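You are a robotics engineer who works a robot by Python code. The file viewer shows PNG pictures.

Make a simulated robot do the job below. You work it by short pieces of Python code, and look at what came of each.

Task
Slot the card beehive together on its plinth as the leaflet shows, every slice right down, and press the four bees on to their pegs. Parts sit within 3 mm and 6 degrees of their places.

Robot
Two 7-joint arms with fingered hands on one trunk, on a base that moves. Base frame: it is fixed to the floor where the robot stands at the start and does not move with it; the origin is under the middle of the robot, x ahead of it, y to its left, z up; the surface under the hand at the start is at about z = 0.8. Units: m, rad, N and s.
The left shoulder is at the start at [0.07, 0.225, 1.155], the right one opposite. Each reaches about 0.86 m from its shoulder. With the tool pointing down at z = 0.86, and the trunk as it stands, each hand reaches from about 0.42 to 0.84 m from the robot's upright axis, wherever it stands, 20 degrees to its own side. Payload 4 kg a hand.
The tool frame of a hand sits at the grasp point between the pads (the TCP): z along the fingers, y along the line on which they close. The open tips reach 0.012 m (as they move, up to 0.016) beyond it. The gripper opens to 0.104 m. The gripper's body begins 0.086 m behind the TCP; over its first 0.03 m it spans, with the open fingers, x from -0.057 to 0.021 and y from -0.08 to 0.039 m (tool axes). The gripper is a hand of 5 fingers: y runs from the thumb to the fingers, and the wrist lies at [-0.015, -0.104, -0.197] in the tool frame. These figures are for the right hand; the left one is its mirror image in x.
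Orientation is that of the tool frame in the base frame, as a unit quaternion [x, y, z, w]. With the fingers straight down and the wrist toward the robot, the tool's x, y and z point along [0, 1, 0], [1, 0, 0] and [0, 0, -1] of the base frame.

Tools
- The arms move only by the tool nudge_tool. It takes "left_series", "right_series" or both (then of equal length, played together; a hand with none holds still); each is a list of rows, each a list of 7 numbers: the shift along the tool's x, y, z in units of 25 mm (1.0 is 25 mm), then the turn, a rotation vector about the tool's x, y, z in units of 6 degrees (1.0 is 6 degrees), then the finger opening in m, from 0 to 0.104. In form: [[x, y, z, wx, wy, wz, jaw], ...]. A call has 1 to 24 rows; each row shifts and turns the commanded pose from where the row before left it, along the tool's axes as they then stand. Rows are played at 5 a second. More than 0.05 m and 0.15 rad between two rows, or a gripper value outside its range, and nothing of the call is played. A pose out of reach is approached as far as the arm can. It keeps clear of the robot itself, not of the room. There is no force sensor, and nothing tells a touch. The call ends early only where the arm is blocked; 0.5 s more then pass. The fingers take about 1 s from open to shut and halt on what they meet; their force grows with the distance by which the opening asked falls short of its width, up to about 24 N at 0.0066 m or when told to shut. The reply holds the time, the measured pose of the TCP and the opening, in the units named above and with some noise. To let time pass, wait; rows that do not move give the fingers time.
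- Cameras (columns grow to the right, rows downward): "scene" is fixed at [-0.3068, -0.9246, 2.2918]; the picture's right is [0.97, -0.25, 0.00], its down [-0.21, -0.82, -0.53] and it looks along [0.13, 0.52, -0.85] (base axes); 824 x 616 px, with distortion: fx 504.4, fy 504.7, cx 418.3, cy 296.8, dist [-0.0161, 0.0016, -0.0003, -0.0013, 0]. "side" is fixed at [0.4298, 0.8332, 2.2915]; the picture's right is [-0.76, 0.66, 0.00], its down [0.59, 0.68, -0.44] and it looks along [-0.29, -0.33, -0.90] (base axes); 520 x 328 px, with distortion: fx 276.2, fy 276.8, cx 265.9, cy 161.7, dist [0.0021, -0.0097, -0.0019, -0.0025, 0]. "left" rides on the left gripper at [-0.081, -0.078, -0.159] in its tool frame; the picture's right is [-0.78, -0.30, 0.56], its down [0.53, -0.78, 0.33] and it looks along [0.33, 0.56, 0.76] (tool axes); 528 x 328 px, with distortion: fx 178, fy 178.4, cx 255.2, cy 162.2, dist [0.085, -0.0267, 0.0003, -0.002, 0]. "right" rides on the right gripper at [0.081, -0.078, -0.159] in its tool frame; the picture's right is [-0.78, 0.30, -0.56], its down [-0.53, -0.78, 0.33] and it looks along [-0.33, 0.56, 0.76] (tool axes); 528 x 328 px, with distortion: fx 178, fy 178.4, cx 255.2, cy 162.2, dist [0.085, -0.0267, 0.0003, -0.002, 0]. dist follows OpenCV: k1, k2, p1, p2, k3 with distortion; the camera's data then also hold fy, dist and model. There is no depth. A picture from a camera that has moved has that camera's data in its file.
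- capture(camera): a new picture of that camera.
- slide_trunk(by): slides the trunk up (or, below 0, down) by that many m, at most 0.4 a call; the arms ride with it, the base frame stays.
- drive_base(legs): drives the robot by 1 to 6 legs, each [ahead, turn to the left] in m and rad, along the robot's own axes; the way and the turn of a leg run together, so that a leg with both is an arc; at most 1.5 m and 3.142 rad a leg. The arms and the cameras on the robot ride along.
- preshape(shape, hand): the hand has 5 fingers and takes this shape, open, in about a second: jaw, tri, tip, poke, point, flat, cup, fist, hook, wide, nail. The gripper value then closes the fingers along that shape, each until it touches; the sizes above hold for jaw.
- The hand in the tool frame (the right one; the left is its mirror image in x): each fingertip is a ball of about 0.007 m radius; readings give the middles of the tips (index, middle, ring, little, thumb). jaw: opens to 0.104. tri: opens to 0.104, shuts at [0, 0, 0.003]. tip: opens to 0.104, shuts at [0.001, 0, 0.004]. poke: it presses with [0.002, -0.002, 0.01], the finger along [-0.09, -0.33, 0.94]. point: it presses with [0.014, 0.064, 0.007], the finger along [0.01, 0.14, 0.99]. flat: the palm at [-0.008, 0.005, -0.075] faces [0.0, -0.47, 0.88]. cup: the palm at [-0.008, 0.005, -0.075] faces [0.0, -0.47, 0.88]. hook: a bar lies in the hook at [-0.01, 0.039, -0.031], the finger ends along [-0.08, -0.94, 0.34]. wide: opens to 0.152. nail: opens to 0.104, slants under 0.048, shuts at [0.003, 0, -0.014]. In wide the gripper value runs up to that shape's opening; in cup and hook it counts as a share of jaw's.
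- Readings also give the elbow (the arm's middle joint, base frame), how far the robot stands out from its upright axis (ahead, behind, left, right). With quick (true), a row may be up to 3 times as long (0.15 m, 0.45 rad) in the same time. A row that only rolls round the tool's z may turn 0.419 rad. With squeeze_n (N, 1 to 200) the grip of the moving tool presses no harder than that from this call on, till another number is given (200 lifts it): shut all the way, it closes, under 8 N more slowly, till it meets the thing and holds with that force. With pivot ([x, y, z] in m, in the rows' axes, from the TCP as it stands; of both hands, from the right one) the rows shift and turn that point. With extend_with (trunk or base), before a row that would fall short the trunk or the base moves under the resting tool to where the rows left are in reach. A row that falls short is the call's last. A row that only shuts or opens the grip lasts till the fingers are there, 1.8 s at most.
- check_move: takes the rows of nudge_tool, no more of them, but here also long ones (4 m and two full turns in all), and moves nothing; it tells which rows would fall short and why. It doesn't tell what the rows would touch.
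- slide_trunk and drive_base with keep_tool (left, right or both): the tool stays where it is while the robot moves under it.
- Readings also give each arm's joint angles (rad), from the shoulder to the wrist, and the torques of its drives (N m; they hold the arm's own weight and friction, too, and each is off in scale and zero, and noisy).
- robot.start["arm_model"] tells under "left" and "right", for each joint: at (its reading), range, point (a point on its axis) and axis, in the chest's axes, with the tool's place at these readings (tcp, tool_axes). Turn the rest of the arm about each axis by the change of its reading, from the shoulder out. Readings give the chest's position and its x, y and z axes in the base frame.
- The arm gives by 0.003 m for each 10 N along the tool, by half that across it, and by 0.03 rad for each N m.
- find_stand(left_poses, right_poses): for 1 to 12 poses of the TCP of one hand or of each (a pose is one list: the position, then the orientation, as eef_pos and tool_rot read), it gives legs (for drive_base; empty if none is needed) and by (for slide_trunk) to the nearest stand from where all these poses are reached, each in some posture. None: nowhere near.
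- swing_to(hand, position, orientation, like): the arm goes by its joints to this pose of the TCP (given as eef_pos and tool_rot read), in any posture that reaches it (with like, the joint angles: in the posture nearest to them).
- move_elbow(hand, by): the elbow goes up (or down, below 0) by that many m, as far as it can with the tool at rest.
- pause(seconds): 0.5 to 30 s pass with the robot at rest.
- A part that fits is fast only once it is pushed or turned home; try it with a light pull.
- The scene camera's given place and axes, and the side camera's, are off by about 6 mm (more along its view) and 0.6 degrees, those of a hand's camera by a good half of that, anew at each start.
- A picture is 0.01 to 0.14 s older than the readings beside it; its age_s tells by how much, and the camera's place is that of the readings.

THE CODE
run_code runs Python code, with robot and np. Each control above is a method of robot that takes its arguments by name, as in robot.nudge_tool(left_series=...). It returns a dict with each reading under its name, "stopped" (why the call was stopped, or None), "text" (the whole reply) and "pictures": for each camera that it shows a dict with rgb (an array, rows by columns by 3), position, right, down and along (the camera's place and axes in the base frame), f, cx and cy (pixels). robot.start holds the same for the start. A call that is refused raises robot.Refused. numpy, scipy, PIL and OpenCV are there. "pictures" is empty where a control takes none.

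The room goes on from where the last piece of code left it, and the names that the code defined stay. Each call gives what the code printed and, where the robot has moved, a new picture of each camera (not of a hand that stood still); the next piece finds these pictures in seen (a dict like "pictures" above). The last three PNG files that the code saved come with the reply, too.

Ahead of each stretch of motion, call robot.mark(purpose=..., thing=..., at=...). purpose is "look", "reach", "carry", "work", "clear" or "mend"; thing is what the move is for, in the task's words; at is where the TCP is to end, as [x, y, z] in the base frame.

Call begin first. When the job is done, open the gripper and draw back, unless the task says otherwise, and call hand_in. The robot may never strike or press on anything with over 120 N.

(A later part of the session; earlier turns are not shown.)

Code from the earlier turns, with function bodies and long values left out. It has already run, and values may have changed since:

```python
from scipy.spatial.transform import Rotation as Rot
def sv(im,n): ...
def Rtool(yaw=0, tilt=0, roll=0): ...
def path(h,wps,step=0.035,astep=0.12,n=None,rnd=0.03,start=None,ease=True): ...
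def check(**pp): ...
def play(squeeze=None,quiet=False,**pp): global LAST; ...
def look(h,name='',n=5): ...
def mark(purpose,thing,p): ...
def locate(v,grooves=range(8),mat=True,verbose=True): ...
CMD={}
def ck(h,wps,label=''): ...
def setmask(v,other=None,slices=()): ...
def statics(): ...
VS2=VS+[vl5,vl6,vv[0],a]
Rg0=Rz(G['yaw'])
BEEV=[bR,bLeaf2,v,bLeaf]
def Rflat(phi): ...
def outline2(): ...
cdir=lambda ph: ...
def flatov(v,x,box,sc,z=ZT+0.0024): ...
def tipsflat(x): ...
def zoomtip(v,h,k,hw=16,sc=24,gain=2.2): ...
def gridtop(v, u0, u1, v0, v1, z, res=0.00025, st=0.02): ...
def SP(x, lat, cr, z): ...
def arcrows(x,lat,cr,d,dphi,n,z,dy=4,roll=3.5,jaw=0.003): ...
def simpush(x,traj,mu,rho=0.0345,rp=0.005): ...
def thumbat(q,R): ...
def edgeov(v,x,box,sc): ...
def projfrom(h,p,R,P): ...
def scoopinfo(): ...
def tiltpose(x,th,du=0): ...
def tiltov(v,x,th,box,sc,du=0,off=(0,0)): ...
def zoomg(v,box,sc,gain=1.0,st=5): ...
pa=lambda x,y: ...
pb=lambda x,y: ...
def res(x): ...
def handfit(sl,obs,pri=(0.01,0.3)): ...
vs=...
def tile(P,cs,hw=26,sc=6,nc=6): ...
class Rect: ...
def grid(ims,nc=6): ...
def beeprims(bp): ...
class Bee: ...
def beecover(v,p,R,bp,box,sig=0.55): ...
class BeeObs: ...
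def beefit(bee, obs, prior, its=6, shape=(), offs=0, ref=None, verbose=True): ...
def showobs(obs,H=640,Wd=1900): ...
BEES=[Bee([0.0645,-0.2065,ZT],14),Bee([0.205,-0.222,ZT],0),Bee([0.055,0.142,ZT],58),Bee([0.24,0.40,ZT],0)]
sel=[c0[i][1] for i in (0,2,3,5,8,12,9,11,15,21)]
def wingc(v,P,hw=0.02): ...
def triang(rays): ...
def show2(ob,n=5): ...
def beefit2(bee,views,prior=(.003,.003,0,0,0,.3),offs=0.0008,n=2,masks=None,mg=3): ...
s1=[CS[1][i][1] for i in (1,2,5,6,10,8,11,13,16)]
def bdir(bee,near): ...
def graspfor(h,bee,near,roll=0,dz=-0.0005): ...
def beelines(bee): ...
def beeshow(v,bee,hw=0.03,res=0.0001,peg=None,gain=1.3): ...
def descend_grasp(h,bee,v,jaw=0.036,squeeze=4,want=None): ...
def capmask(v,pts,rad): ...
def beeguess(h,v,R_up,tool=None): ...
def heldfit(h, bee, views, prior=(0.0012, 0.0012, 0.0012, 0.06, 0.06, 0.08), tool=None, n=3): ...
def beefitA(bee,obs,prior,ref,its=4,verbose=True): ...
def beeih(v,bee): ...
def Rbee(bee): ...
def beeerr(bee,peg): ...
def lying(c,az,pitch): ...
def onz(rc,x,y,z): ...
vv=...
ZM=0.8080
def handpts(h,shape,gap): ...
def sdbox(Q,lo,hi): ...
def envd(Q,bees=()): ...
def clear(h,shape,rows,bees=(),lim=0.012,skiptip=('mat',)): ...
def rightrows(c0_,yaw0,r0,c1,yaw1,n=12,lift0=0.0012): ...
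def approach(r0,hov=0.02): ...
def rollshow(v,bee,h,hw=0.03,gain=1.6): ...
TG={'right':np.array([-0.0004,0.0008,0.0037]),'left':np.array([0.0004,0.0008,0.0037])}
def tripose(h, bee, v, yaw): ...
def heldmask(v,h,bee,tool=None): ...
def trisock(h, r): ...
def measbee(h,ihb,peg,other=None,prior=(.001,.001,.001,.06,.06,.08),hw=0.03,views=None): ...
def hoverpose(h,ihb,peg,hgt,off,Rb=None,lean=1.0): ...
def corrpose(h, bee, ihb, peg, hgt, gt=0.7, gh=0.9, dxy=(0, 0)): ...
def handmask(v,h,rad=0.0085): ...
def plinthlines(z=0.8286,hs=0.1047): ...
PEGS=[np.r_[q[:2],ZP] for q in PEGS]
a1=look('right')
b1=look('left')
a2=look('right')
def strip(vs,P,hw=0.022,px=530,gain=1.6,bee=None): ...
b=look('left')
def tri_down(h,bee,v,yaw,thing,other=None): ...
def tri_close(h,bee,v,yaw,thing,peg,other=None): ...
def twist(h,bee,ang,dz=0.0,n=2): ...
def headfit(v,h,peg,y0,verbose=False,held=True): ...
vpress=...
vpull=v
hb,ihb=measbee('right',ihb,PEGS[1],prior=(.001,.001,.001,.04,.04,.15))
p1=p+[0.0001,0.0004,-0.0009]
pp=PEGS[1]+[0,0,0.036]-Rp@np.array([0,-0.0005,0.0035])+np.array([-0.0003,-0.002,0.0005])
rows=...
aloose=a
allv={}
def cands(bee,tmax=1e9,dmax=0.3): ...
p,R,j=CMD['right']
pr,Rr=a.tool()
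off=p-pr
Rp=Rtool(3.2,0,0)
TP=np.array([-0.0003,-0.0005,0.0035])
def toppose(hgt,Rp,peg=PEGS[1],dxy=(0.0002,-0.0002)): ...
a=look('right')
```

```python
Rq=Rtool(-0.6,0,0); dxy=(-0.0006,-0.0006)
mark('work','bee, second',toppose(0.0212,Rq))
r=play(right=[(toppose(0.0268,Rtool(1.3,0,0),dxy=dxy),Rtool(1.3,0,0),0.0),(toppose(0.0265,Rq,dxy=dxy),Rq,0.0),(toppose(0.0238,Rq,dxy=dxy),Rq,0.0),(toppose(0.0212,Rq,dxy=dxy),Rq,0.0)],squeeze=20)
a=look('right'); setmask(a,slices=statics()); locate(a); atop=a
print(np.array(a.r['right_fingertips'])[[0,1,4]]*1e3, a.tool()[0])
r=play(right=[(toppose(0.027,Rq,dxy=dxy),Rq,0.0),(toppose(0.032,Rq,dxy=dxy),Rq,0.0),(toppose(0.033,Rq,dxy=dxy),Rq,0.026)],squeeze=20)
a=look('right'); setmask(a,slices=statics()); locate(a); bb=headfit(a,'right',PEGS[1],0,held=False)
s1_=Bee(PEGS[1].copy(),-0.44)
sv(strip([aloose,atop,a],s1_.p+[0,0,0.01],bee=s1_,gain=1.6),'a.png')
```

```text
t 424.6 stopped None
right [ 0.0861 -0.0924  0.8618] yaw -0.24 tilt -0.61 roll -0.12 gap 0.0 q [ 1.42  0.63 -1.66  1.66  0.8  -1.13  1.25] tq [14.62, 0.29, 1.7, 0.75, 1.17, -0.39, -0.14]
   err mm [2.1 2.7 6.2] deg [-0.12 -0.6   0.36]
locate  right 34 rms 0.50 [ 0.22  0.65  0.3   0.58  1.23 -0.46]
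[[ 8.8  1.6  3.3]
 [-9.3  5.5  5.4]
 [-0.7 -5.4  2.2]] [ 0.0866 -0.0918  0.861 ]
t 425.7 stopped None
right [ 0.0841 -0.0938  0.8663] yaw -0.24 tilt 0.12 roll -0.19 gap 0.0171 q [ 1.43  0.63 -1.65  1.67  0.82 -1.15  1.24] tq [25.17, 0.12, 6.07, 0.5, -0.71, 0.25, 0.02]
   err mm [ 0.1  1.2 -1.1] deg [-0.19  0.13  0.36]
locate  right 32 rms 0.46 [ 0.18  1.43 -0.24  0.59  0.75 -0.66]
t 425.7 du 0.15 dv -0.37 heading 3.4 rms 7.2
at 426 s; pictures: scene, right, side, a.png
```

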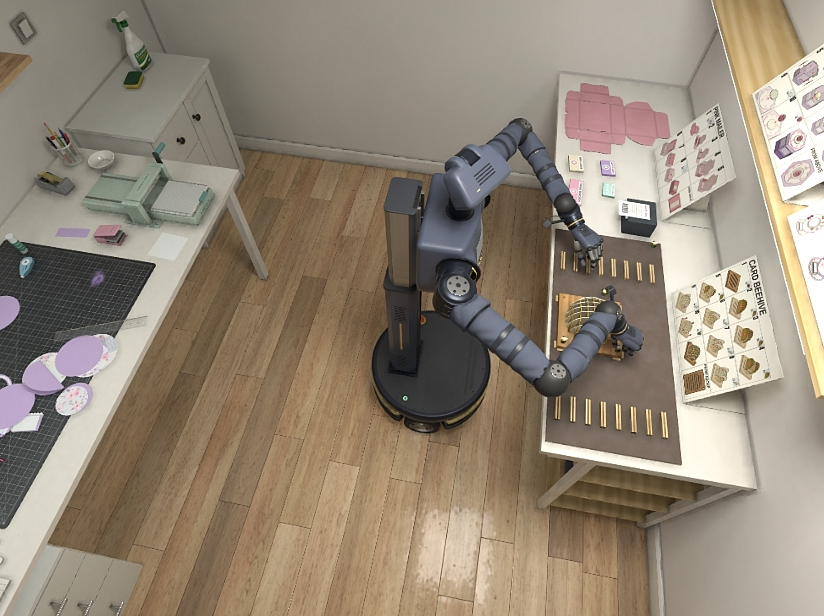

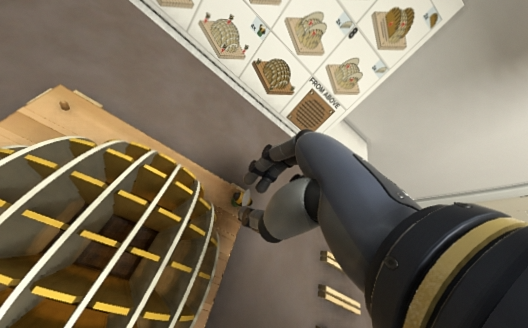

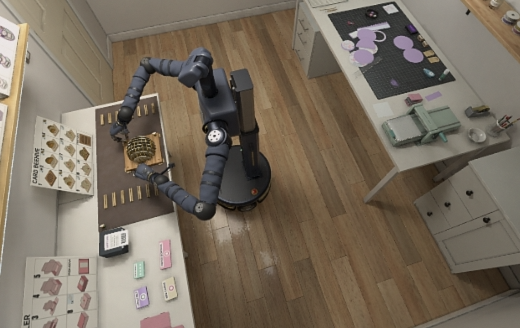

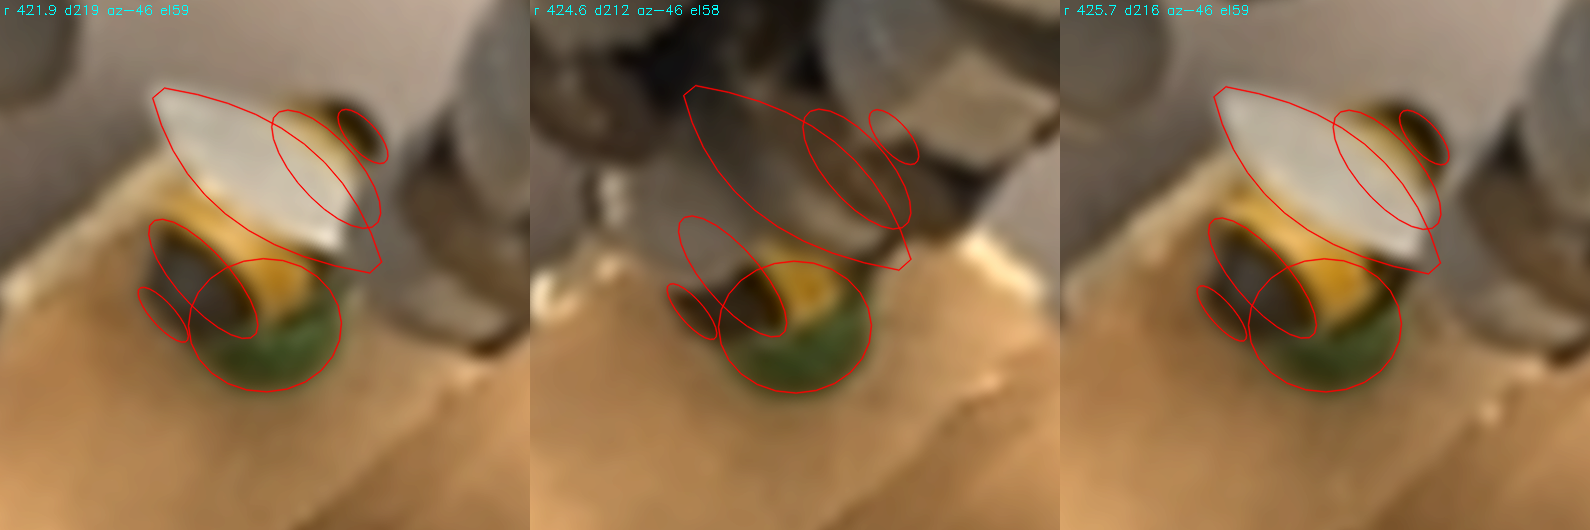

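```python
def pulltest(h,bee,v,yaw,thing,other=None,up=0.004):
    p,R,j=CMD[h]; pg,Rg=tripose(h,bee,v,yaw); pg=pg+[0,0,-0.0003]
    rows=[(p+(pg-p)*f_,Rg,j_) for f_,j_ in ((0.3,0.026),(0.65,0.024),(0.9,0.022),(1,0.018))]+[(pg,Rg,0.0)]
    mark('work',thing,pg); r=play(**{h:rows},squeeze=1.5); V=[]
    for k in range(2):
        if k: mark('work',thing,pg+[0,0,up]); r=play(**{h:[(pg+[0,0,up/2],Rg,0.0),(pg+[0,0,up],Rg,0.0)]},squeeze=1.5)
        a=look(h); setmask(a,slices=statics()); locate(a); V.append([a])
        if other: b=look(other); setmask(b,slices=statics()); locate(b); V[-1].append(b)
        print((np.array(a.r[h+'_fingertips'])[[0,1,4]]*1e3).round(1).tolist(),a.tool()[0]); headfit(a,h,bee.p,0)
    sv(np.vstack([strip([V[0][i],V[1][i]],bee.p+[0,0,0.01],bee=bee,px=700) for i in range(len(V[0]))]),'a.png'); return V
s1_=Bee(PEGS[1].copy(),2.5)
V=pulltest('right',s1_,a,0.0,'bee, second')
```

```text
t 427.9 stopped None
right [ 0.0828 -0.0915  0.843 ] yaw 0.33 tilt 0.03 roll -0.25 gap 0.0056 q [ 1.38  0.62 -1.66  1.65  0.78 -1.12  1.26] tq [23.86, 0.52, 4.81, 0.67, -0.62, 0.14, -0.03]
   err mm [-0.1  2.1 -1.4] deg [-0.25  0.03  0.33]
locate  right 22 rms 0.33 [ 0.24  0.   -0.4  -0.1   0.99 -0.29]
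[[8.7, 8.2, 4.6], [-9.0, 12.2, 5.0], [-0.1, -13.8, 3.4]] [ 0.084  -0.0914  0.8428]
t 427.9 du -0.20 dv -1.07 heading 3.2 rms 5.1
t 428.7 stopped None
right [ 0.0825 -0.0917  0.846 ] yaw 0.33 tilt 0.13 roll -0.19 gap 0.0055 q [ 1.4   0.62 -1.68  1.66  0.79 -1.12  1.26] tq [26.08, 0.86, 5.92, -0.03, -1.07, 0.2, 0.09]
   err mm [-0.4  2.  -2.4] deg [-0.19  0.12  0.33]
locate  right 22 rms 0.51 [ 1.08  0.75  0.45  0.6   1.08 -0.82]
[[8.9, 9.8, 4.2], [-8.1, 10.3, 4.5], [-0.2, -12.0, 2.7]] [ 0.083  -0.0911  0.8463]
t 428.7 du -0.26 dv -0.51 heading 3.4 rms 5.8
at 429 s; pictures: scene, right, side, a.png
```

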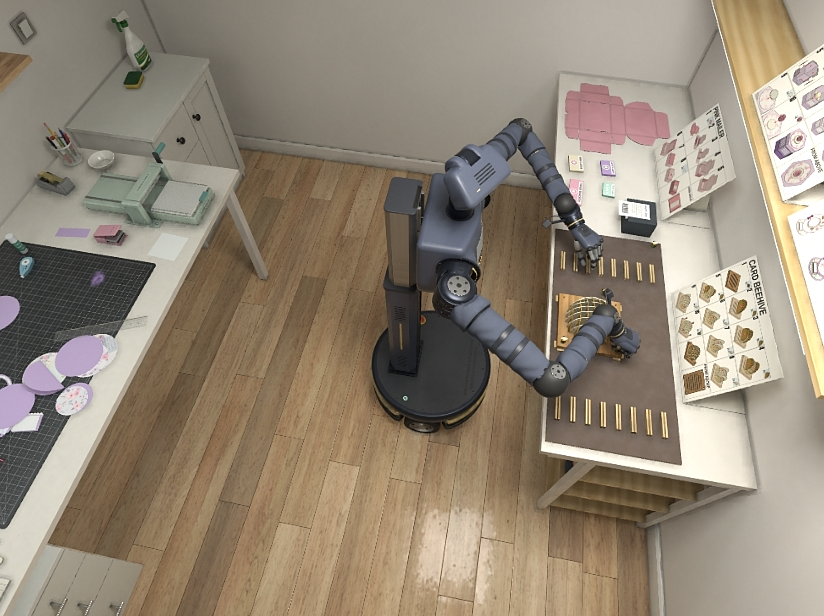

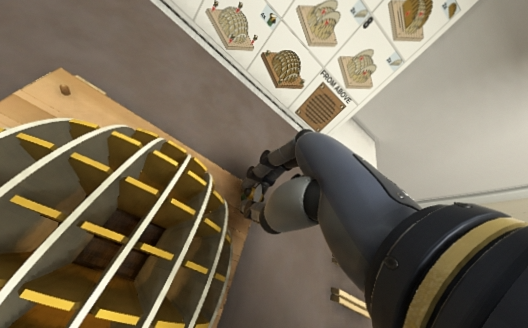

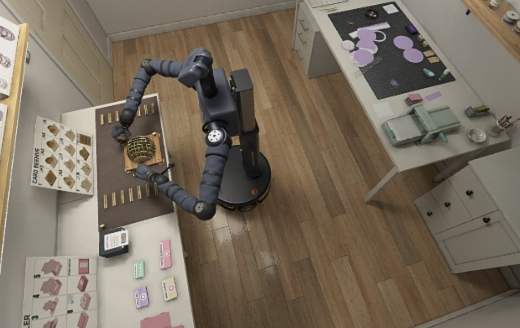

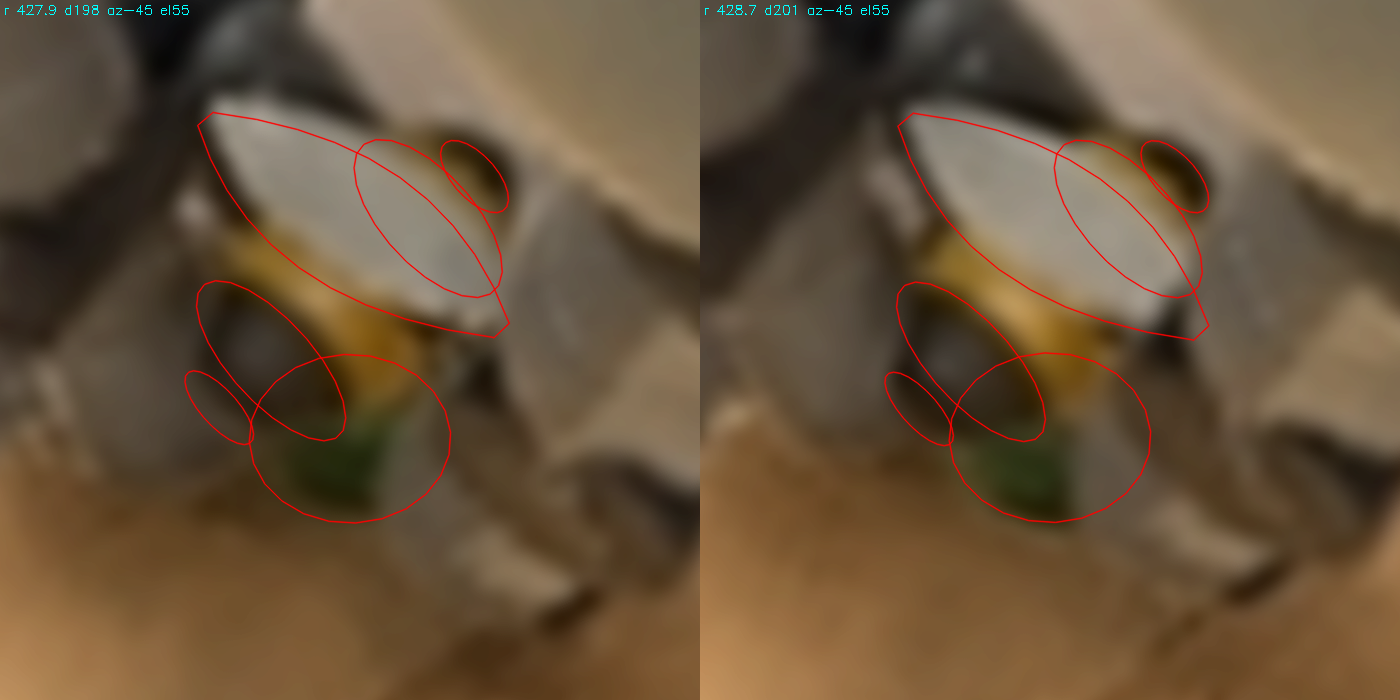

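```python
def projt(h,p,R,P):
    s=1 if h=='right' else -1
    c=p+R@np.array([0.081*s,-0.078,-0.159]); ri=R@np.array([-0.78,0.30*s,-0.56*s]); dn=R@np.array([-0.53*s,-0.78,0.33]); al=R@np.array([-0.33*s,0.56,0.76])
    d=np.atleast_2d(P)-c; x=d@ri/(d@al); y=d@dn/(d@al); r2=x*x+y*y; f=1+0.085*r2-0.0267*r2*r2
    return np.c_[255.2+178*x*f,162.2+178.4*y*f,np.linalg.norm(d,axis=1)*1e3,np.degrees(np.arctan2(d[:,1],d[:,0])),np.degrees(np.arcsin(-d[:,2]/np.linalg.norm(d,axis=1)))].round(0).astype(int).tolist()
PP=np.array(PEGS)+[0,0,0.012]
for pk,yw,tl in (((-0.02,-0.2,0.9),45,0),((-0.02,-0.2,0.9),60,0),((-0.02,-0.2,0.9),75,0),((-0.02,-0.19,0.89),60,-20),((-0.01,-0.19,0.89),75,-20),((0.0,-0.2,0.9),90,-10)):
    print(pk,yw,tl,projt('right',np.array(pk),Rtool(yw,tl,0),PP))
```

```text
(-0.02, -0.2, 0.9) 45 0 [[144, 131, 246, 69, 62], [260, 126, 325, 26, 42], [107, 4, 359, 81, 37], [229, 42, 418, 52, 31]]
(-0.02, -0.2, 0.9) 60 0 [[170, 119, 259, 75, 57], [275, 140, 333, 32, 41], [171, 19, 382, 83, 35], [263, 65, 436, 55, 30]]
(-0.02, -0.2, 0.9) 75 0 [[195, 115, 273, 81, 53], [288, 157, 339, 39, 40], [218, 39, 404, 85, 32], [289, 89, 451, 59, 29]]
(-0.02, -0.19, 0.89) 60 -20 [[160, 139, 249, 70, 43], [262, 162, 338, 35, 30], [154, 61, 391, 80, 26], [238, 103, 453, 55, 22]]
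(-0.01, -0.19, 0.89) 75 -20 [[175, 132, 266, 82, 40], [271, 175, 334, 44, 31], [191, 77, 416, 85, 24], [259, 120, 462, 61, 22]]
(0.0, -0.2, 0.9) 90 -10 [[198, 119, 294, 93, 43], [282, 178, 336, 52, 37], [232, 75, 439, 91, 27], [289, 124, 468, 67, 25]]
at 429 s; pictures: none, as the robot has not moved
```

```python
p,R,j=CMD['right']
rows1=[(p,R,0.022),(p+[0,0,0.008],R,0.026)]
pk=np.array([-0.02,-0.2,0.9]); Rk=Rtool(72,0,0)
wps=[(p+[0.001,-0.002,0.034],R,0.03),(np.array([0.075,-0.135,0.895]),Rtool(22,0,0),0.05),(np.array([0.04,-0.18,0.9]),Rtool(48,0,0),0.06),(pk,Rk,0.06)]
rows=rows1+path('right',wps,start=rows1[-1],rnd=0.02,astep=0.14)
print(len(rows),check(right=rows)['text'][:30]); clear('right','tri',rows[3:],bees=[PEGS[0],PEGS[1]])
for i,q in enumerate(rows): print(i,q[0].round(3),projt('right',q[0],q[1],PP[1]))
```

```text
every row is in reach
right fingertips at the last pose, as now bent (base frame): [[0.373, -0.411, 0.895], [0.386, -0.422, 0.895], [0.387, -0.446, 0.956], [0.395, -0.454, 0.963], [0.365, -0.434, 0.896]]
15 every row is in reach
right fi
clearance mm: all > 12
0 [ 0.083 -0.094  0.848] [[249, 194, 200, -45, 56]]
1 [ 0.083 -0.094  0.856] [[245, 195, 207, -45, 57]]
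2 [ 0.083 -0.096  0.873] [[237, 197, 220, -44, 60]]
3 [ 0.082 -0.104  0.885] [[227, 194, 229, -36, 62]]
4 [ 0.079 -0.116  0.889] [[221, 186, 231, -22, 63]]
5 [ 0.077 -0.128  0.893] [[216, 178, 236, -9, 63]]
6 [ 0.071 -0.14   0.895] [[216, 168, 243, 3, 61]]
7 [ 0.062 -0.151  0.897] [[220, 157, 253, 13, 58]]
8 [ 0.053 -0.163  0.898] [[226, 149, 264, 21, 55]]
9 [ 0.044 -0.174  0.899] [[234, 143, 277, 27, 51]]
10 [ 0.031 -0.183  0.9  ] [[246, 140, 291, 31, 48]]
11 [ 0.015 -0.188  0.9  ] [[259, 142, 306, 34, 45]]
12 [-0.001 -0.194  0.9  ] [[272, 146, 321, 36, 43]]
13 [-0.013 -0.198  0.9  ] [[281, 150, 332, 37, 41]]
14 [-0.02 -0.2   0.9 ] [[286, 153, 338, 37, 40]]
at 429 s; pictures: scene, side
```

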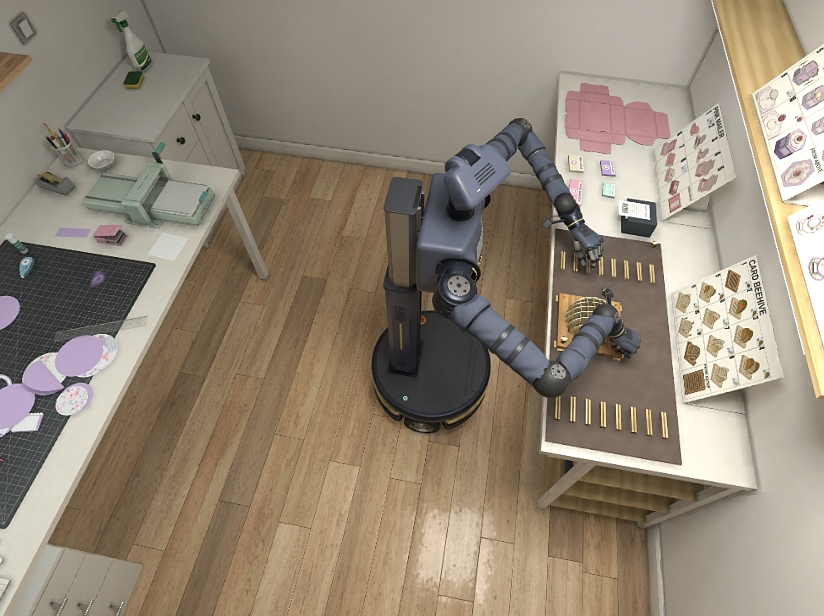

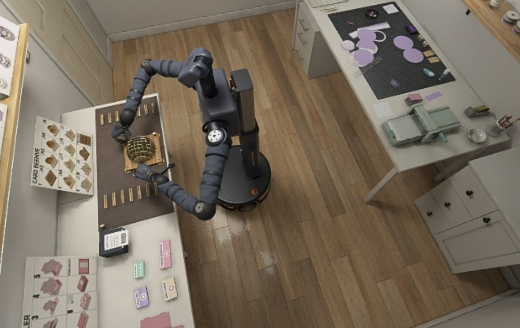

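```python
mark('clear','bee, second',pk)
r=play(right=rows[:7],quiet=True)
a=look('right'); setmask(a,slices=statics()); locate(a); aw=a
r=play(right=rows[7:])
ar=look('right'); setmask(ar,slices=statics()); locate(ar)
b=look('left'); setmask(b,slices=statics()); locate(b)
headfit(aw,'right',PEGS[1],0,held=False); headfit(ar,'right',PEGS[0],0,held=False); 
def freefit(v,peg,y0=0):
    bb=Bee(peg.copy(),y0)
    for k in range(3):
        ob=[BeeObs(v,bb,mg=3)]; beefit(bb,ob,(.002,.002,0,0,0,.3),its=5,verbose=False)
    d=(bb.p-peg)*1e3; y=bb.R[:,1]@Rg0; e=peg-v.cam()[0]
    print(v.h,'t %.1f az %.0f du %.2f dv %.2f heading %.1f rms %.1f'%(v.r['time_s'],np.degrees(np.arctan2(e[1],e[0])),d[0],d[1],np.degrees(np.arctan(-y[0]/y[1])),np.sqrt((ob[0].e**2).mean()))); return bb
freefit(aw,PEGS[1]); freefit(ar,PEGS[0]); freefit(aw,PEGS[0]) if 0 else None; freefit(b,PEGS[0])
sv(np.vstack([beeshow(aw,Bee(PEGS[1].copy(),-0.44),hw=0.022,res=0.00008,gain=1.3),beeshow(ar,Bee(PEGS[0].copy(),-0.44),hw=0.022,res=0.00008,gain=1.3),beeshow(b,Bee(PEGS[0].copy(),-0.44),hw=0.022,res=0.00008,gain=1.3)]),'a.png')
```

```text
locate  right 37 rms 0.33 [ 0.72  1.1   0.3   0.49 -0.21 -0.93]
t 433.4 stopped None
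right [-0.0202 -0.1991  0.8988] yaw 72.06 tilt 0.05 roll -0.51 gap 0.0595 q [ 1.42  1.1  -1.55  1.74  1.91 -0.96 -0.77] tq [18.69, 2.09, 5.27, 0.63, 0.61, 0.41, 0.05]
   err mm [-0.2  0.9 -1.2] deg [-0.2  -0.47  0.06]
locate  right 24 rms 0.22 [ 0.59 -0.12  0.05 -0.06 -0.66 -0.4 ]
locate  left 46 rms 0.47 [ 0.49  0.04 -0.28 -0.37 -0.02 -0.89]
t 431.3 du -0.05 dv 0.14 heading 3.1 rms 12.2
t 433.4 du -0.82 dv -0.51 heading 2.8 rms 12.9
right t 431.3 az 2 du -0.05 dv 0.14 heading 3.1 rms 12.2
right t 433.4 az 79 du -0.82 dv -0.51 heading 2.8 rms 12.9
left t 433.4 az -73 du 0.82 dv 0.17 heading 3.1 rms 18.4
at 433 s; pictures: scene, right, side, a.png
```

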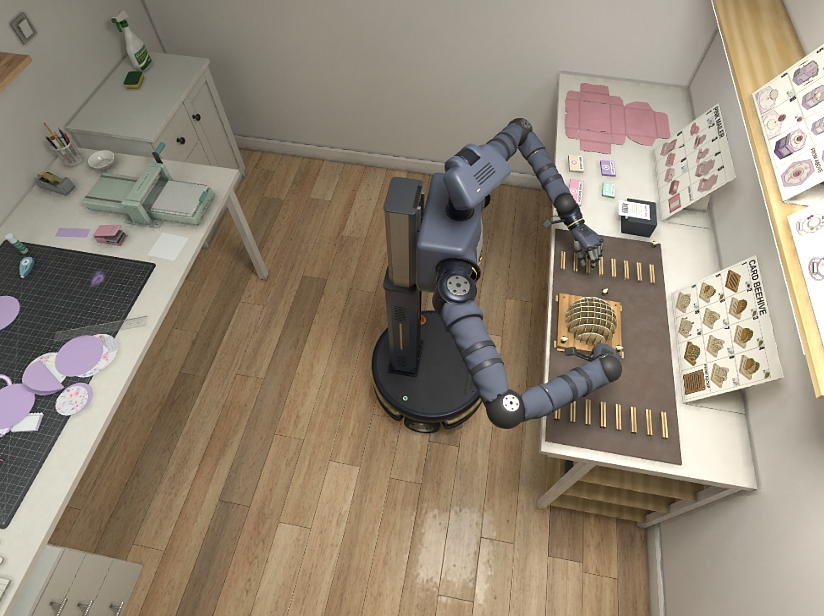

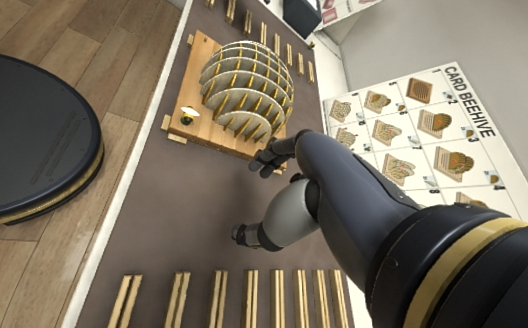

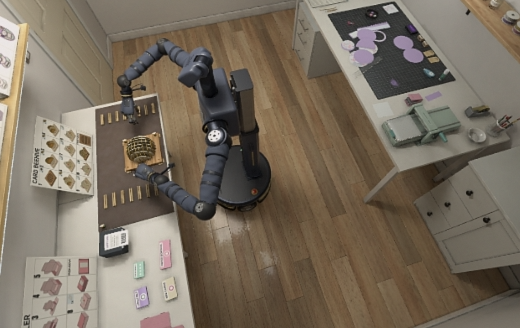

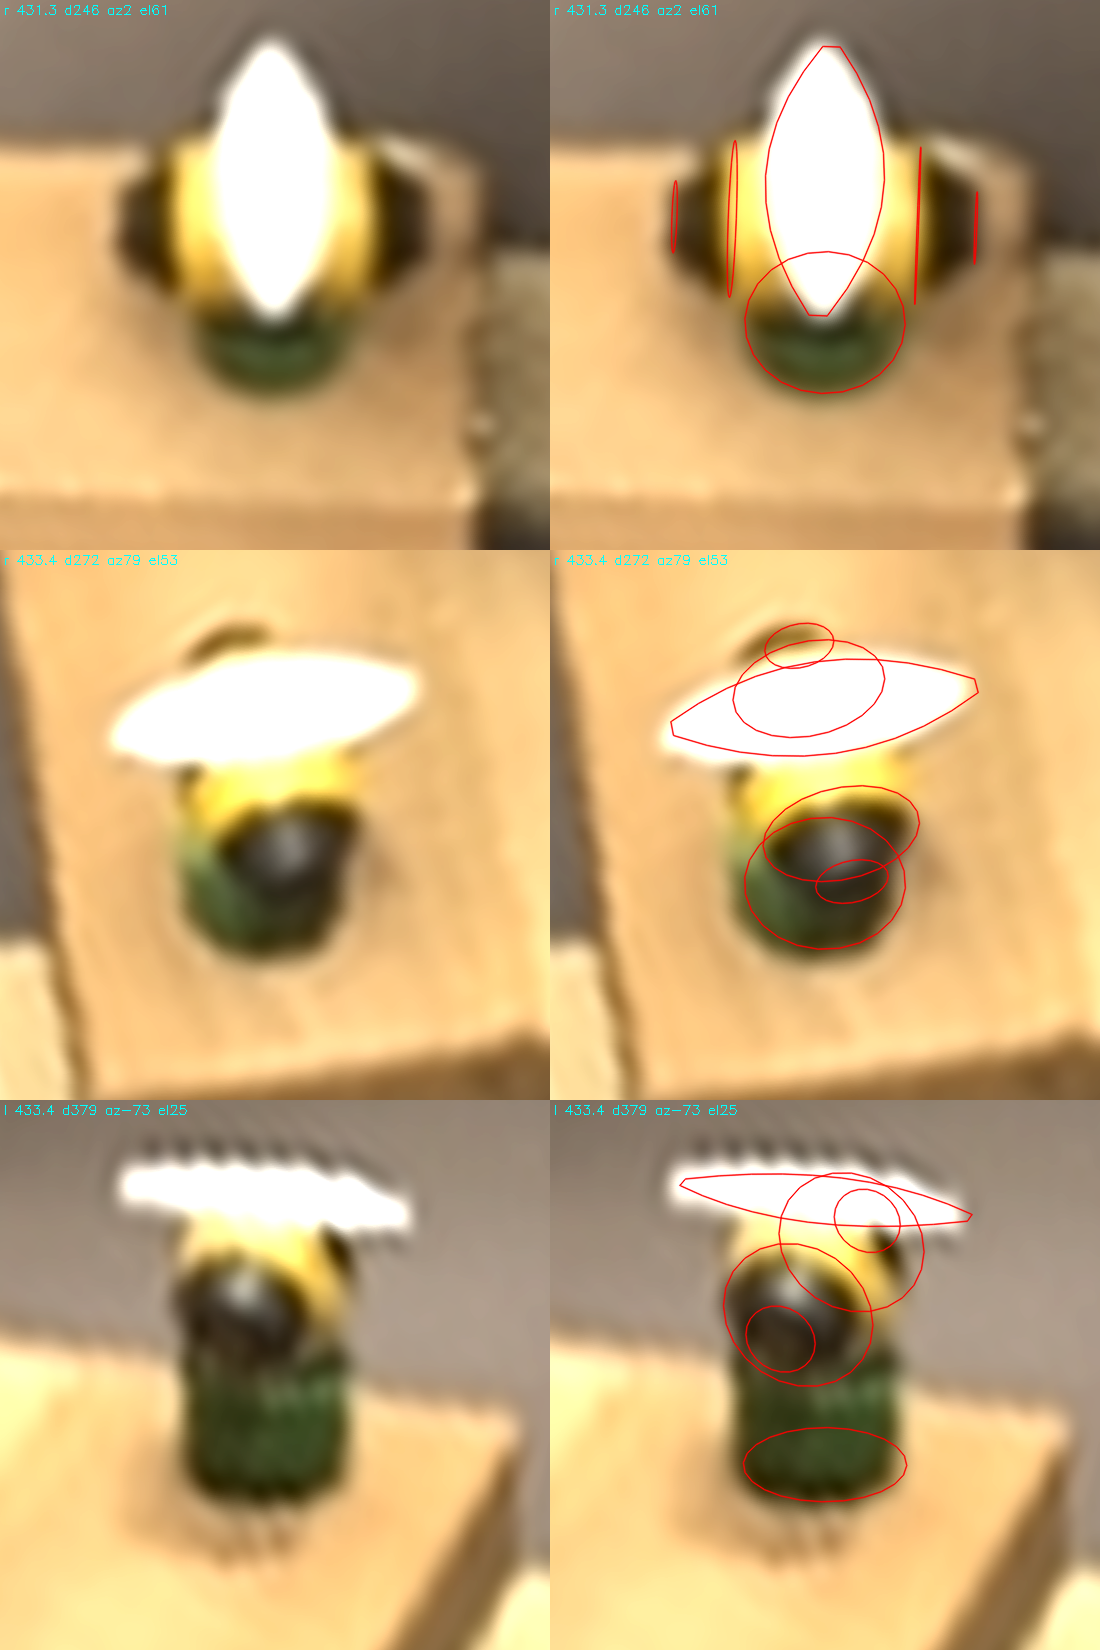

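```python
B2=BEES[2]; B2.p[2]=ZM
p,R,j=CMD['left']; print(p,j)
ph=np.r_[B2.p[:2],0.858]; Rh=Rtool(49.6,0,0)
wps=[(np.array([0.02,0.175,0.9]),Rtool(5,-12,0),0.04),(ph+[0,0.004,0.016],Rtool(42,0,0),0.03),(ph,Rh,0.03)]
rows=path('left',wps,start=(p,R,0.06),rnd=0.02,astep=0.14)
print(len(rows),check(left=rows)['text'][:30]); clear('left','tri',[(p,R,0.104)]+rows+[(ph-[0,0,0.037],Rh,0.026)])
clear('left','tri',[(PEGS[3]+[0,0,0.013],Rtool(y_,0,0),0.026) for y_ in (-15,0,15)])
clear('left','tri',[(PEGS[2]+[0,0,0.013],Rtool(y_,0,0),0.026) for y_ in (-15,0,15)])
p3=np.array([0.246,0.393,0.8215]); clear('left','tri',[(p3,Rtool(22,0,0),0.03)])
ck('left',[(ph,Rh),(PEGS[3]+[0,0,0.013],Rtool(0,0,0)),(p3+[0,0,0.05],Rtool(22,0,0)),(p3,Rtool(22,0,0)),(p3+[0,0,0.05],Rtool(22,0,0)),(PEGS[2]+[0,0,0.013],Rtool(0,0,0))]);
```

```text
[-0.03   0.18   0.905] 0.03
every row is in reach
left fingertips at the last pose, as now bent (base frame): [[0.597, -0.136, 0.854], [0.569, -0.14, 0.906], [0.56, -0.127, 0.913], [0.554, -0.117, 0.92], [0.556, -0.156, 0.855]]
17 every row is in reach
left fin
clearance mm: all > 12
clearance mm: {('plinth', 'tip'): (3.3, 0)}
clearance mm: {('plinth', 'tip'): (3.3, 0), ('dome', 'tip'): (10.9, 0), ('dome', 'finger'): (1.1, 0)}
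clearance mm: {('printer', 'curled'): (-3.4, 0), ('printer', 'palm'): (8.3, 0)}
 | every row is in reach
at 433 s; pictures: scene, side
```

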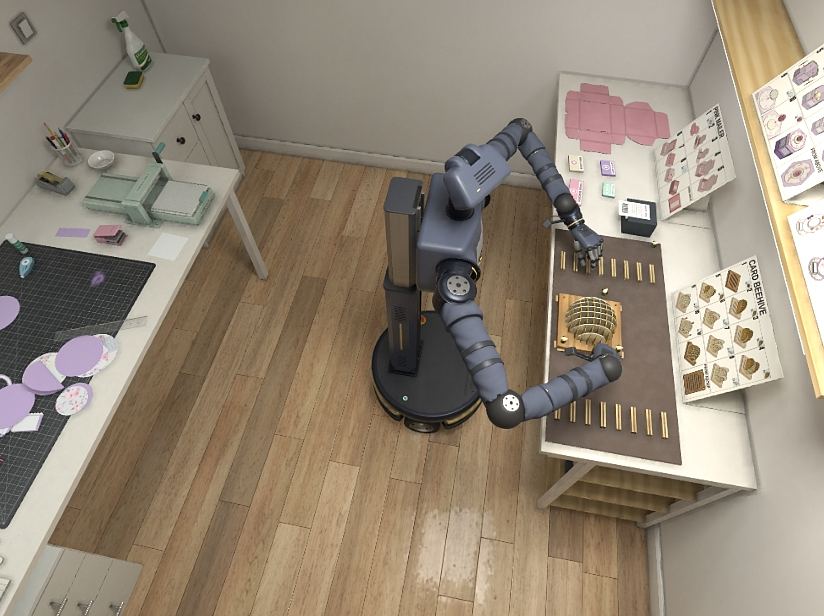

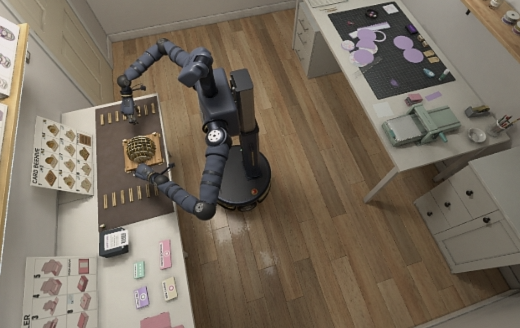

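```python
mark('reach','bee, third',ph)
r=robot.preshape(shape='tri',hand='left'); LAST=r; CMD['left']=(CMD['left'][0],CMD['left'][1],0.104)
rows=[(q[0],q[1],max(q[2],0.104-0.012*(i+1))) for i,q in enumerate(rows)]
r=play(left=rows,squeeze=20)
a=look('left'); setmask(a,slices=statics()); locate(a)
ob=beefit2(B2,[a],masks=[handmask(a,'left')],offs=0)
sv(beeshow(a,B2),'a.png'); print(r['left_fingertips']); a3v=[a]
```

```text
t 438.2 stopped None
left [0.0521 0.1387 0.858 ] yaw 49.73 tilt 0.02 roll 0.25 gap 0.0311 q [ 1.35  0.33 -1.56  1.53 -2.35  1.81 -1.11] tq [15.82, -0.3, 6.19, 2.13, -0.78, 0.03, -0.13]
   err mm [-1.  -1.5  0. ] deg [0.15 0.21 0.13]
locate  left 39 rms 0.40 [ 1.76 -0.29 -0.29  0.14  0.5   0.79]
p [ 52.5 139.9 808. ] body dir -40.6 tilt(u,v) 0.0 0.0 | its 1 rms [6.9] sd [0.09 0.11 9.76]
[[-0.0084, 0.0217, 0.0043], [0.0089, 0.0218, 0.0038], [0.025, -0.0075, -0.056], [0.0359, -0.0081, -0.0622], [-0.0001, -0.0228, 0.003]]
at 438 s; pictures: scene, left, side, a.png
```

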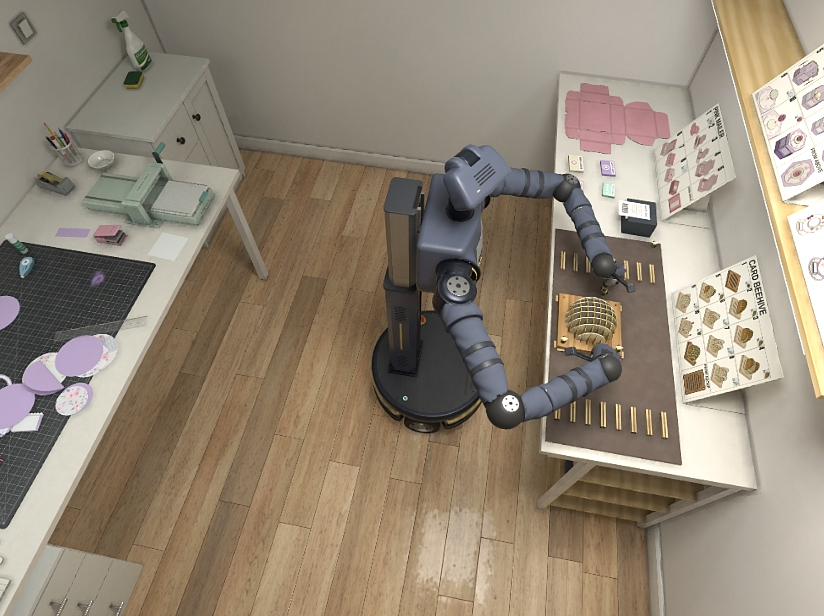

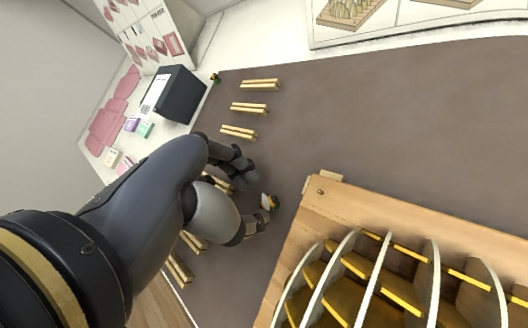

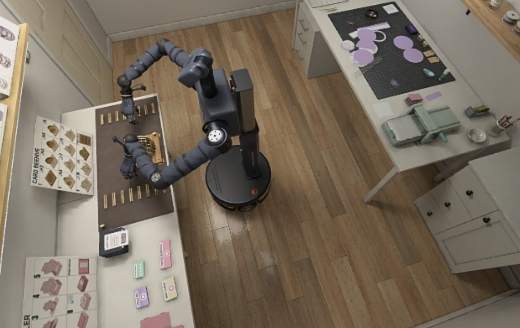

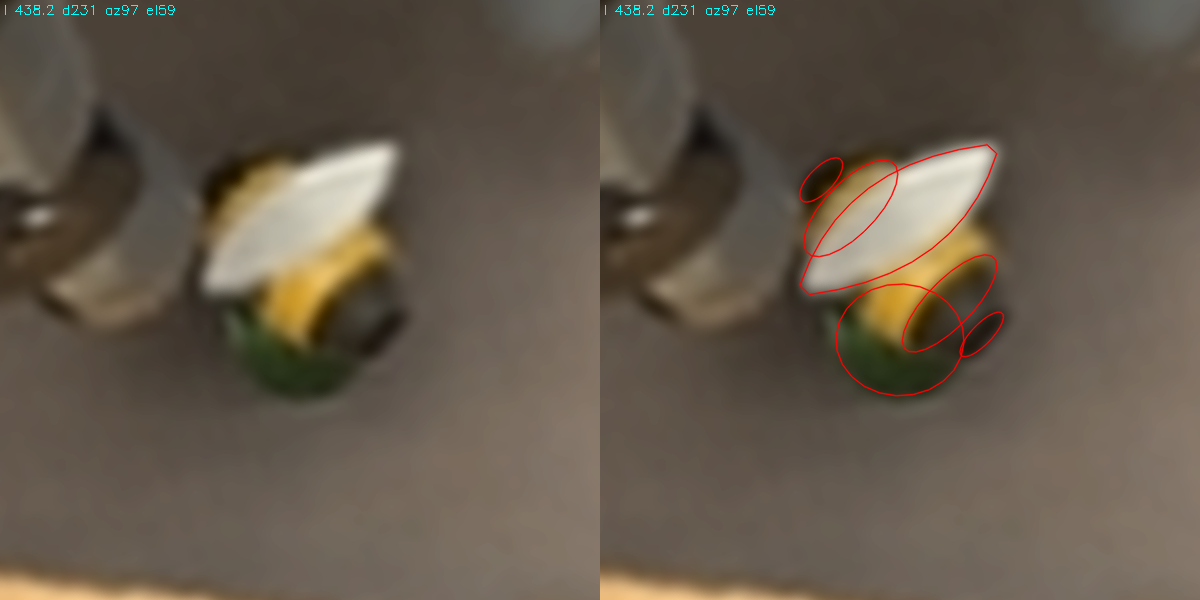

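```python
HG=0.0092; TG['left']=np.array([0.0003,0.0002,0.0037])
B2b,a=tri_down('left',B2,a,49.5,'bee, third'); a3v.append(a)
hb,ihb=tri_close('left',B2b,a,49.5,'bee, third',PEGS[3])
```

```text
t 439.5 stopped None
left [0.052  0.1392 0.8192] yaw 49.73 tilt 0.02 roll 0.25 gap 0.0247 q [ 1.31  0.32 -1.63  1.49 -2.37  1.73 -1.08] tq [17.21, 0.13, 5.81, 2.55, -0.79, 0.06, -0.04]
   err mm [-0.2 -1.7 -1.1] deg [0.15 0.21 0.23]
locate  left 31 rms 0.39 [ 1.3   0.48  0.51 -0.09  0.62  0.8 ]
p [ 54.2 141.3 808. ] body dir -40.7 tilt(u,v) 0.0 0.0 | its 1 rms [6.5] sd [ 0.16  0.14 16.4 ]
tips in bee axes [[15.2, -8.5, 8.2], [16.9, 8.4, 7.9], [-20.0, -0.7, 9.9]]
shift [0.9 1.4 0.6]
t 441.1 stopped None
left [0.0529 0.1412 0.8213] yaw 49.73 tilt 0.02 roll 0.25 gap 0.0044 q [ 1.31  0.32 -1.63  1.49 -2.37  1.73 -1.08] tq [16.57, 0.62, 5.86, 2.24, -0.69, 0.07, -0.12]
   err mm [-0.1 -1.   0.4] deg [0.15 0.21 0.23]
locate  left 32 rms 0.41 [ 1.67  0.08 -0.39  0.03  1.16  1.05]
tips centre [-1.5  0.9  3.5] radius 13.0
pred socket: du -32.28 dv 56.97 h -21.90 | tilt u -0.0 v -0.0 | heading 49.8
p [ 54.6 141.4 808. ] body dir -37.6 tilt(u,v) 1.3 -0.4 rms [6.9] sd [0.23 0.39 0.37 1.85 2.19 1.56]
socket: du -31.85 dv 57.16 h -21.85 | tilt u 1.3 v -0.4 | heading 52.9
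socket at the tips level in tool [-0.5  1.   3.8] tips [[-9.5, 11.2, 3.0], [8.7, 9.1, 3.6], [0.0, -12.0, 3.8]]
at 441 s; pictures: scene, left, side, b.png, a.png
```

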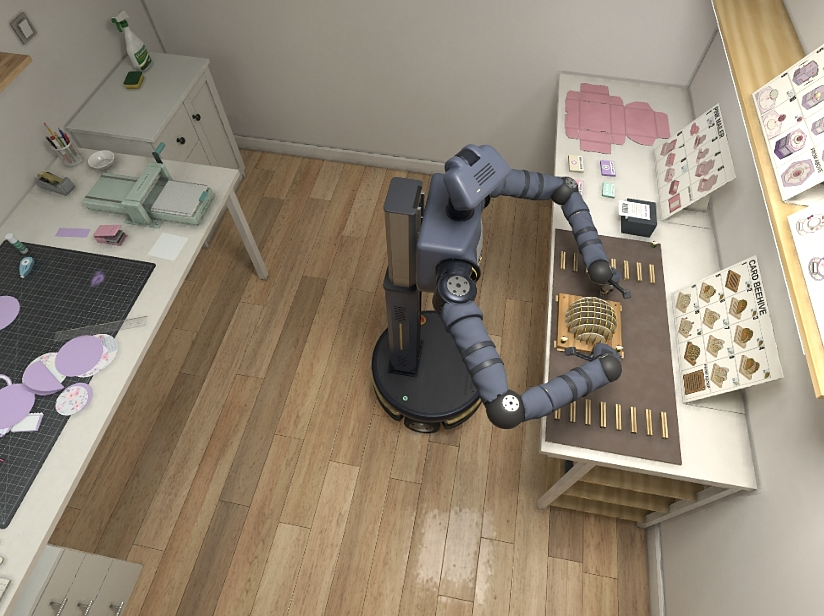

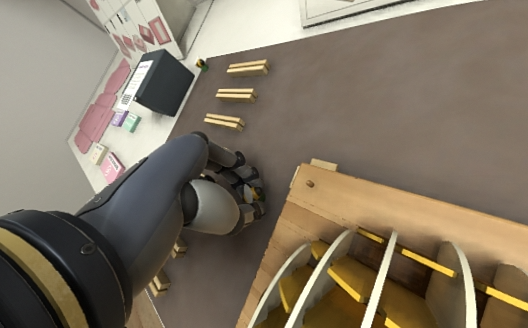

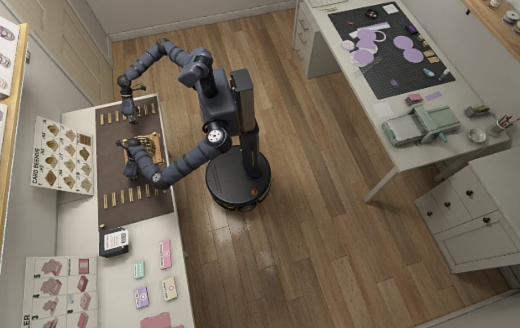

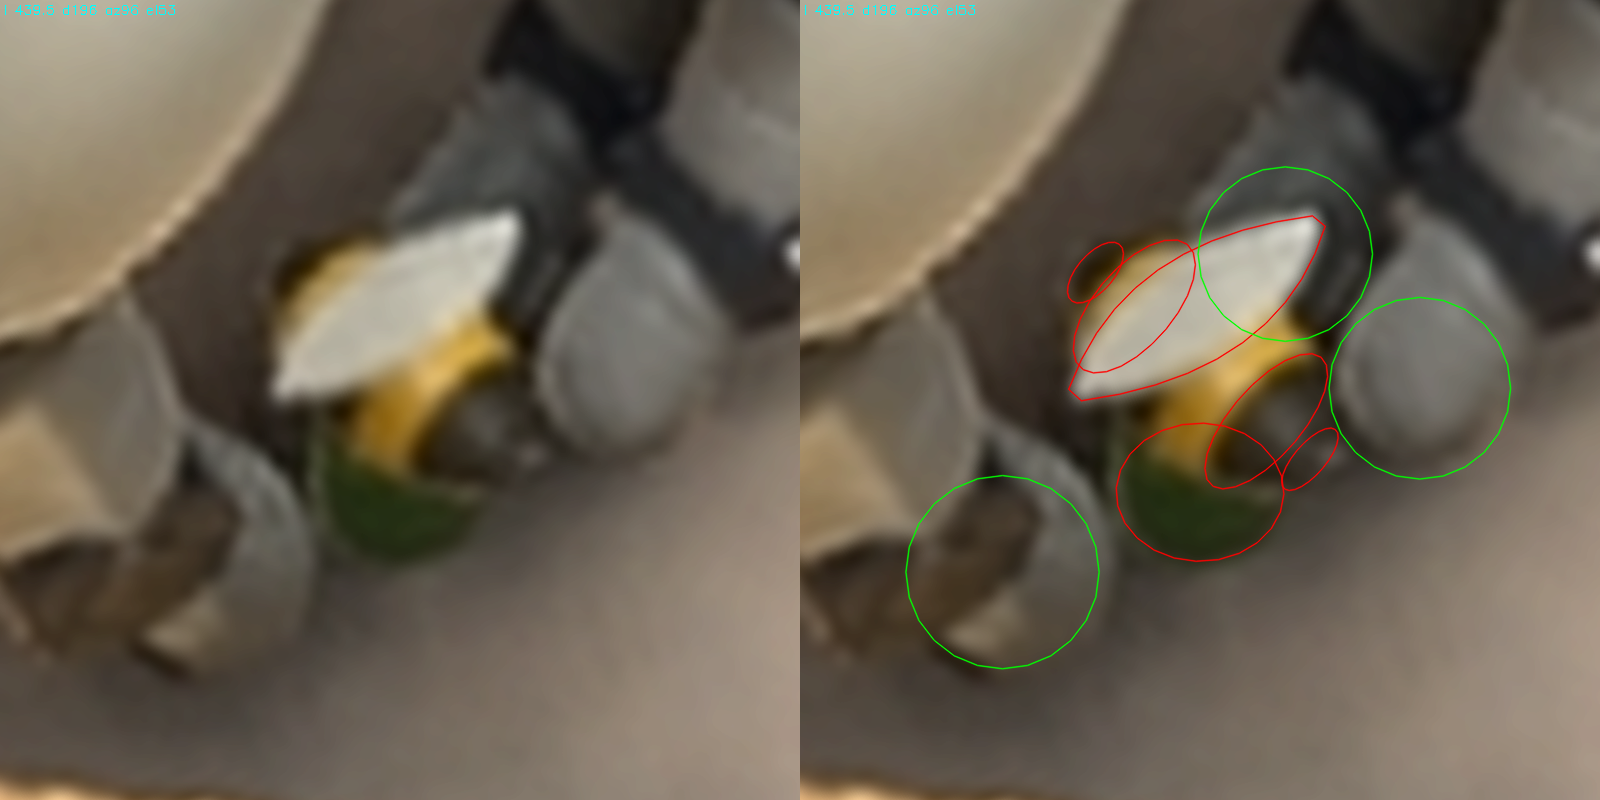

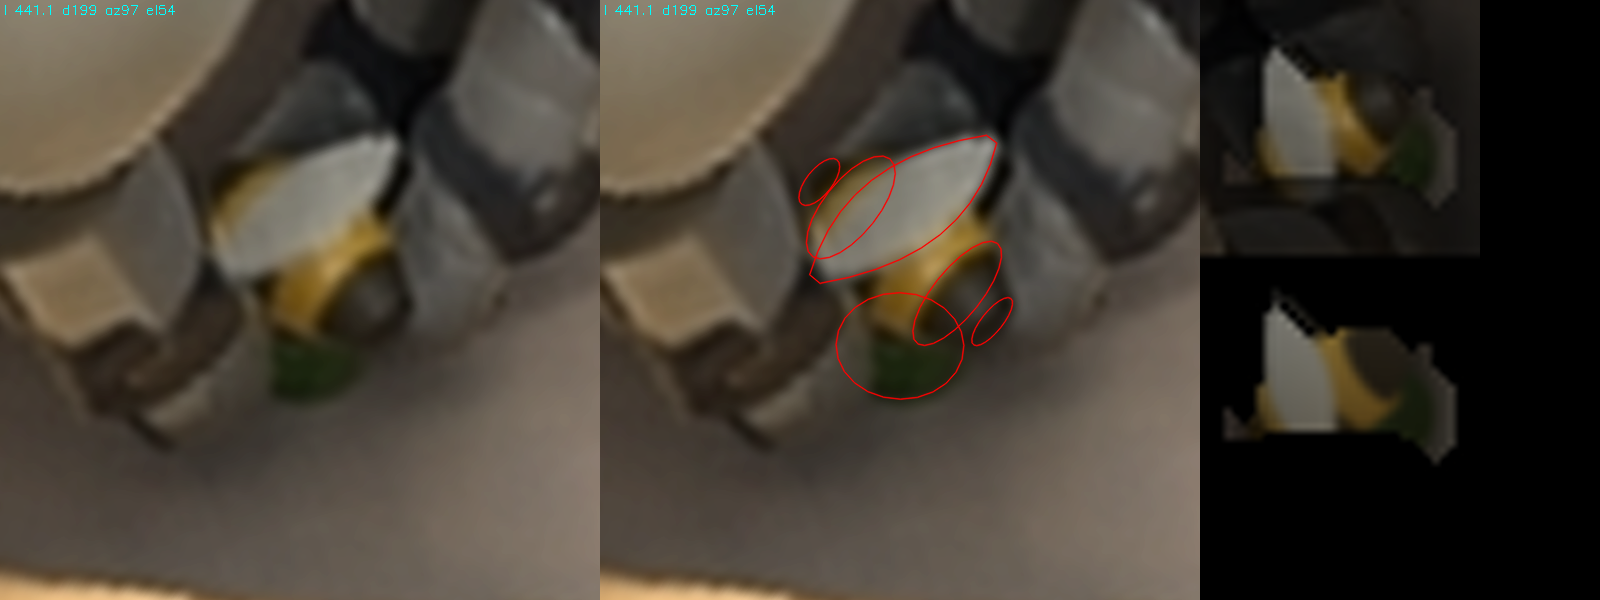

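```python
p,R,j=CMD['left']; off=p-hb.views[0].tool()[0]; print(off)
off=np.array([-0.001,0.001,0.0005])
ph,Rh=hoverpose('left',ihb,PEGS[3],0.0125,off); print(ph,Rot.from_matrix(Rtool(0,0,0).T@Rh).as_rotvec(degrees=True))
pw=ph+[0.005,0.014,0.002]
wps=[(p+[0.002,0.0,0.02],Rtool(46,0,0),0.0),(np.r_[(p+(pw-p)*0.45)[:2]+[0.004,0.004],ph[2]+0.003],Rtool(24,0,0),0.0),(pw,Rh,0.0)]
rows=path('left',wps,step=0.02,rnd=0.015)
print(len(rows),check(left=rows)['text'][:30]); clear('left','tri',rows); print([np.round(q[0]-PEGS[3],3).tolist() for q in rows])
mark('carry','bee, third',ph)
r=play(left=rows,squeeze=1.5)
hb,ihb=measbee('left',ihb,PEGS[3],prior=(.001,.001,.0007,.06,.06,.12))
```

```text
[-0.0008  0.0014 -0.0001]
[0.084  0.0856 0.8559] [-0.4781 -0.9983  3.065 ]
every row is in reach
left fingertips at the last pose, as now bent (base frame): [[0.599, -0.211, 0.854], [0.606, -0.194, 0.854], [0.599, -0.171, 0.915], [0.603, -0.161, 0.92], [0.583, -0.192, 0.854]]
11 every row is in reach
left fin
clearance mm: all > 12
[[-0.032, 0.058, 0.002], [-0.029, 0.056, 0.012], [-0.024, 0.053, 0.018], [-0.02, 0.049, 0.022], [-0.015, 0.045, 0.027], [-0.011, 0.04, 0.029], [-0.008, 0.034, 0.029], [-0.004, 0.028, 0.028], [-0.001, 0.023, 0.028], [0.002, 0.018, 0.028], [0.003, 0.016, 0.028]]
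t 443.8 stopped None
left [0.0887 0.0989 0.8581] yaw -2.91 tilt -0.44 roll -0.81 gap 0.0053 q [ 1.42  0.45 -1.67  1.57 -2.33  1.14 -1.86] tq [16.45, 0.48, 7.4, 2.38, -0.75, -0.54, 0.01]
   err mm [-0.3 -0.7  0.2] deg [0.18 0.05 0.15]
locate  left 42 rms 0.42 [ 0.59 -0.41  0.57 -0.59  1.46  0.24]
tips centre [-1.7  1.4  3.7] radius 13.0
pred socket: du 4.24 dv 13.84 h 14.90 | tilt u 0.1 v -0.2 | heading 0.1
p [ 91.2  97.8 844.5] body dir -88.4 tilt(u,v) 1.9 -2.3 rms [13.5] sd [0.35 0.31 0.52 1.4  1.15 0.9 ]
socket: du 5.13 dv 13.76 h 14.64 | tilt u 1.9 v -2.2 | heading 2.1
socket at the tips level in tool [-0.9  2.2  4.1] tips [[-9.6, 11.6, 4.8], [8.7, 9.1, 3.6], [-1.8, -11.6, 2.6]]
at 444 s; pictures: scene, left, side, a.png
```

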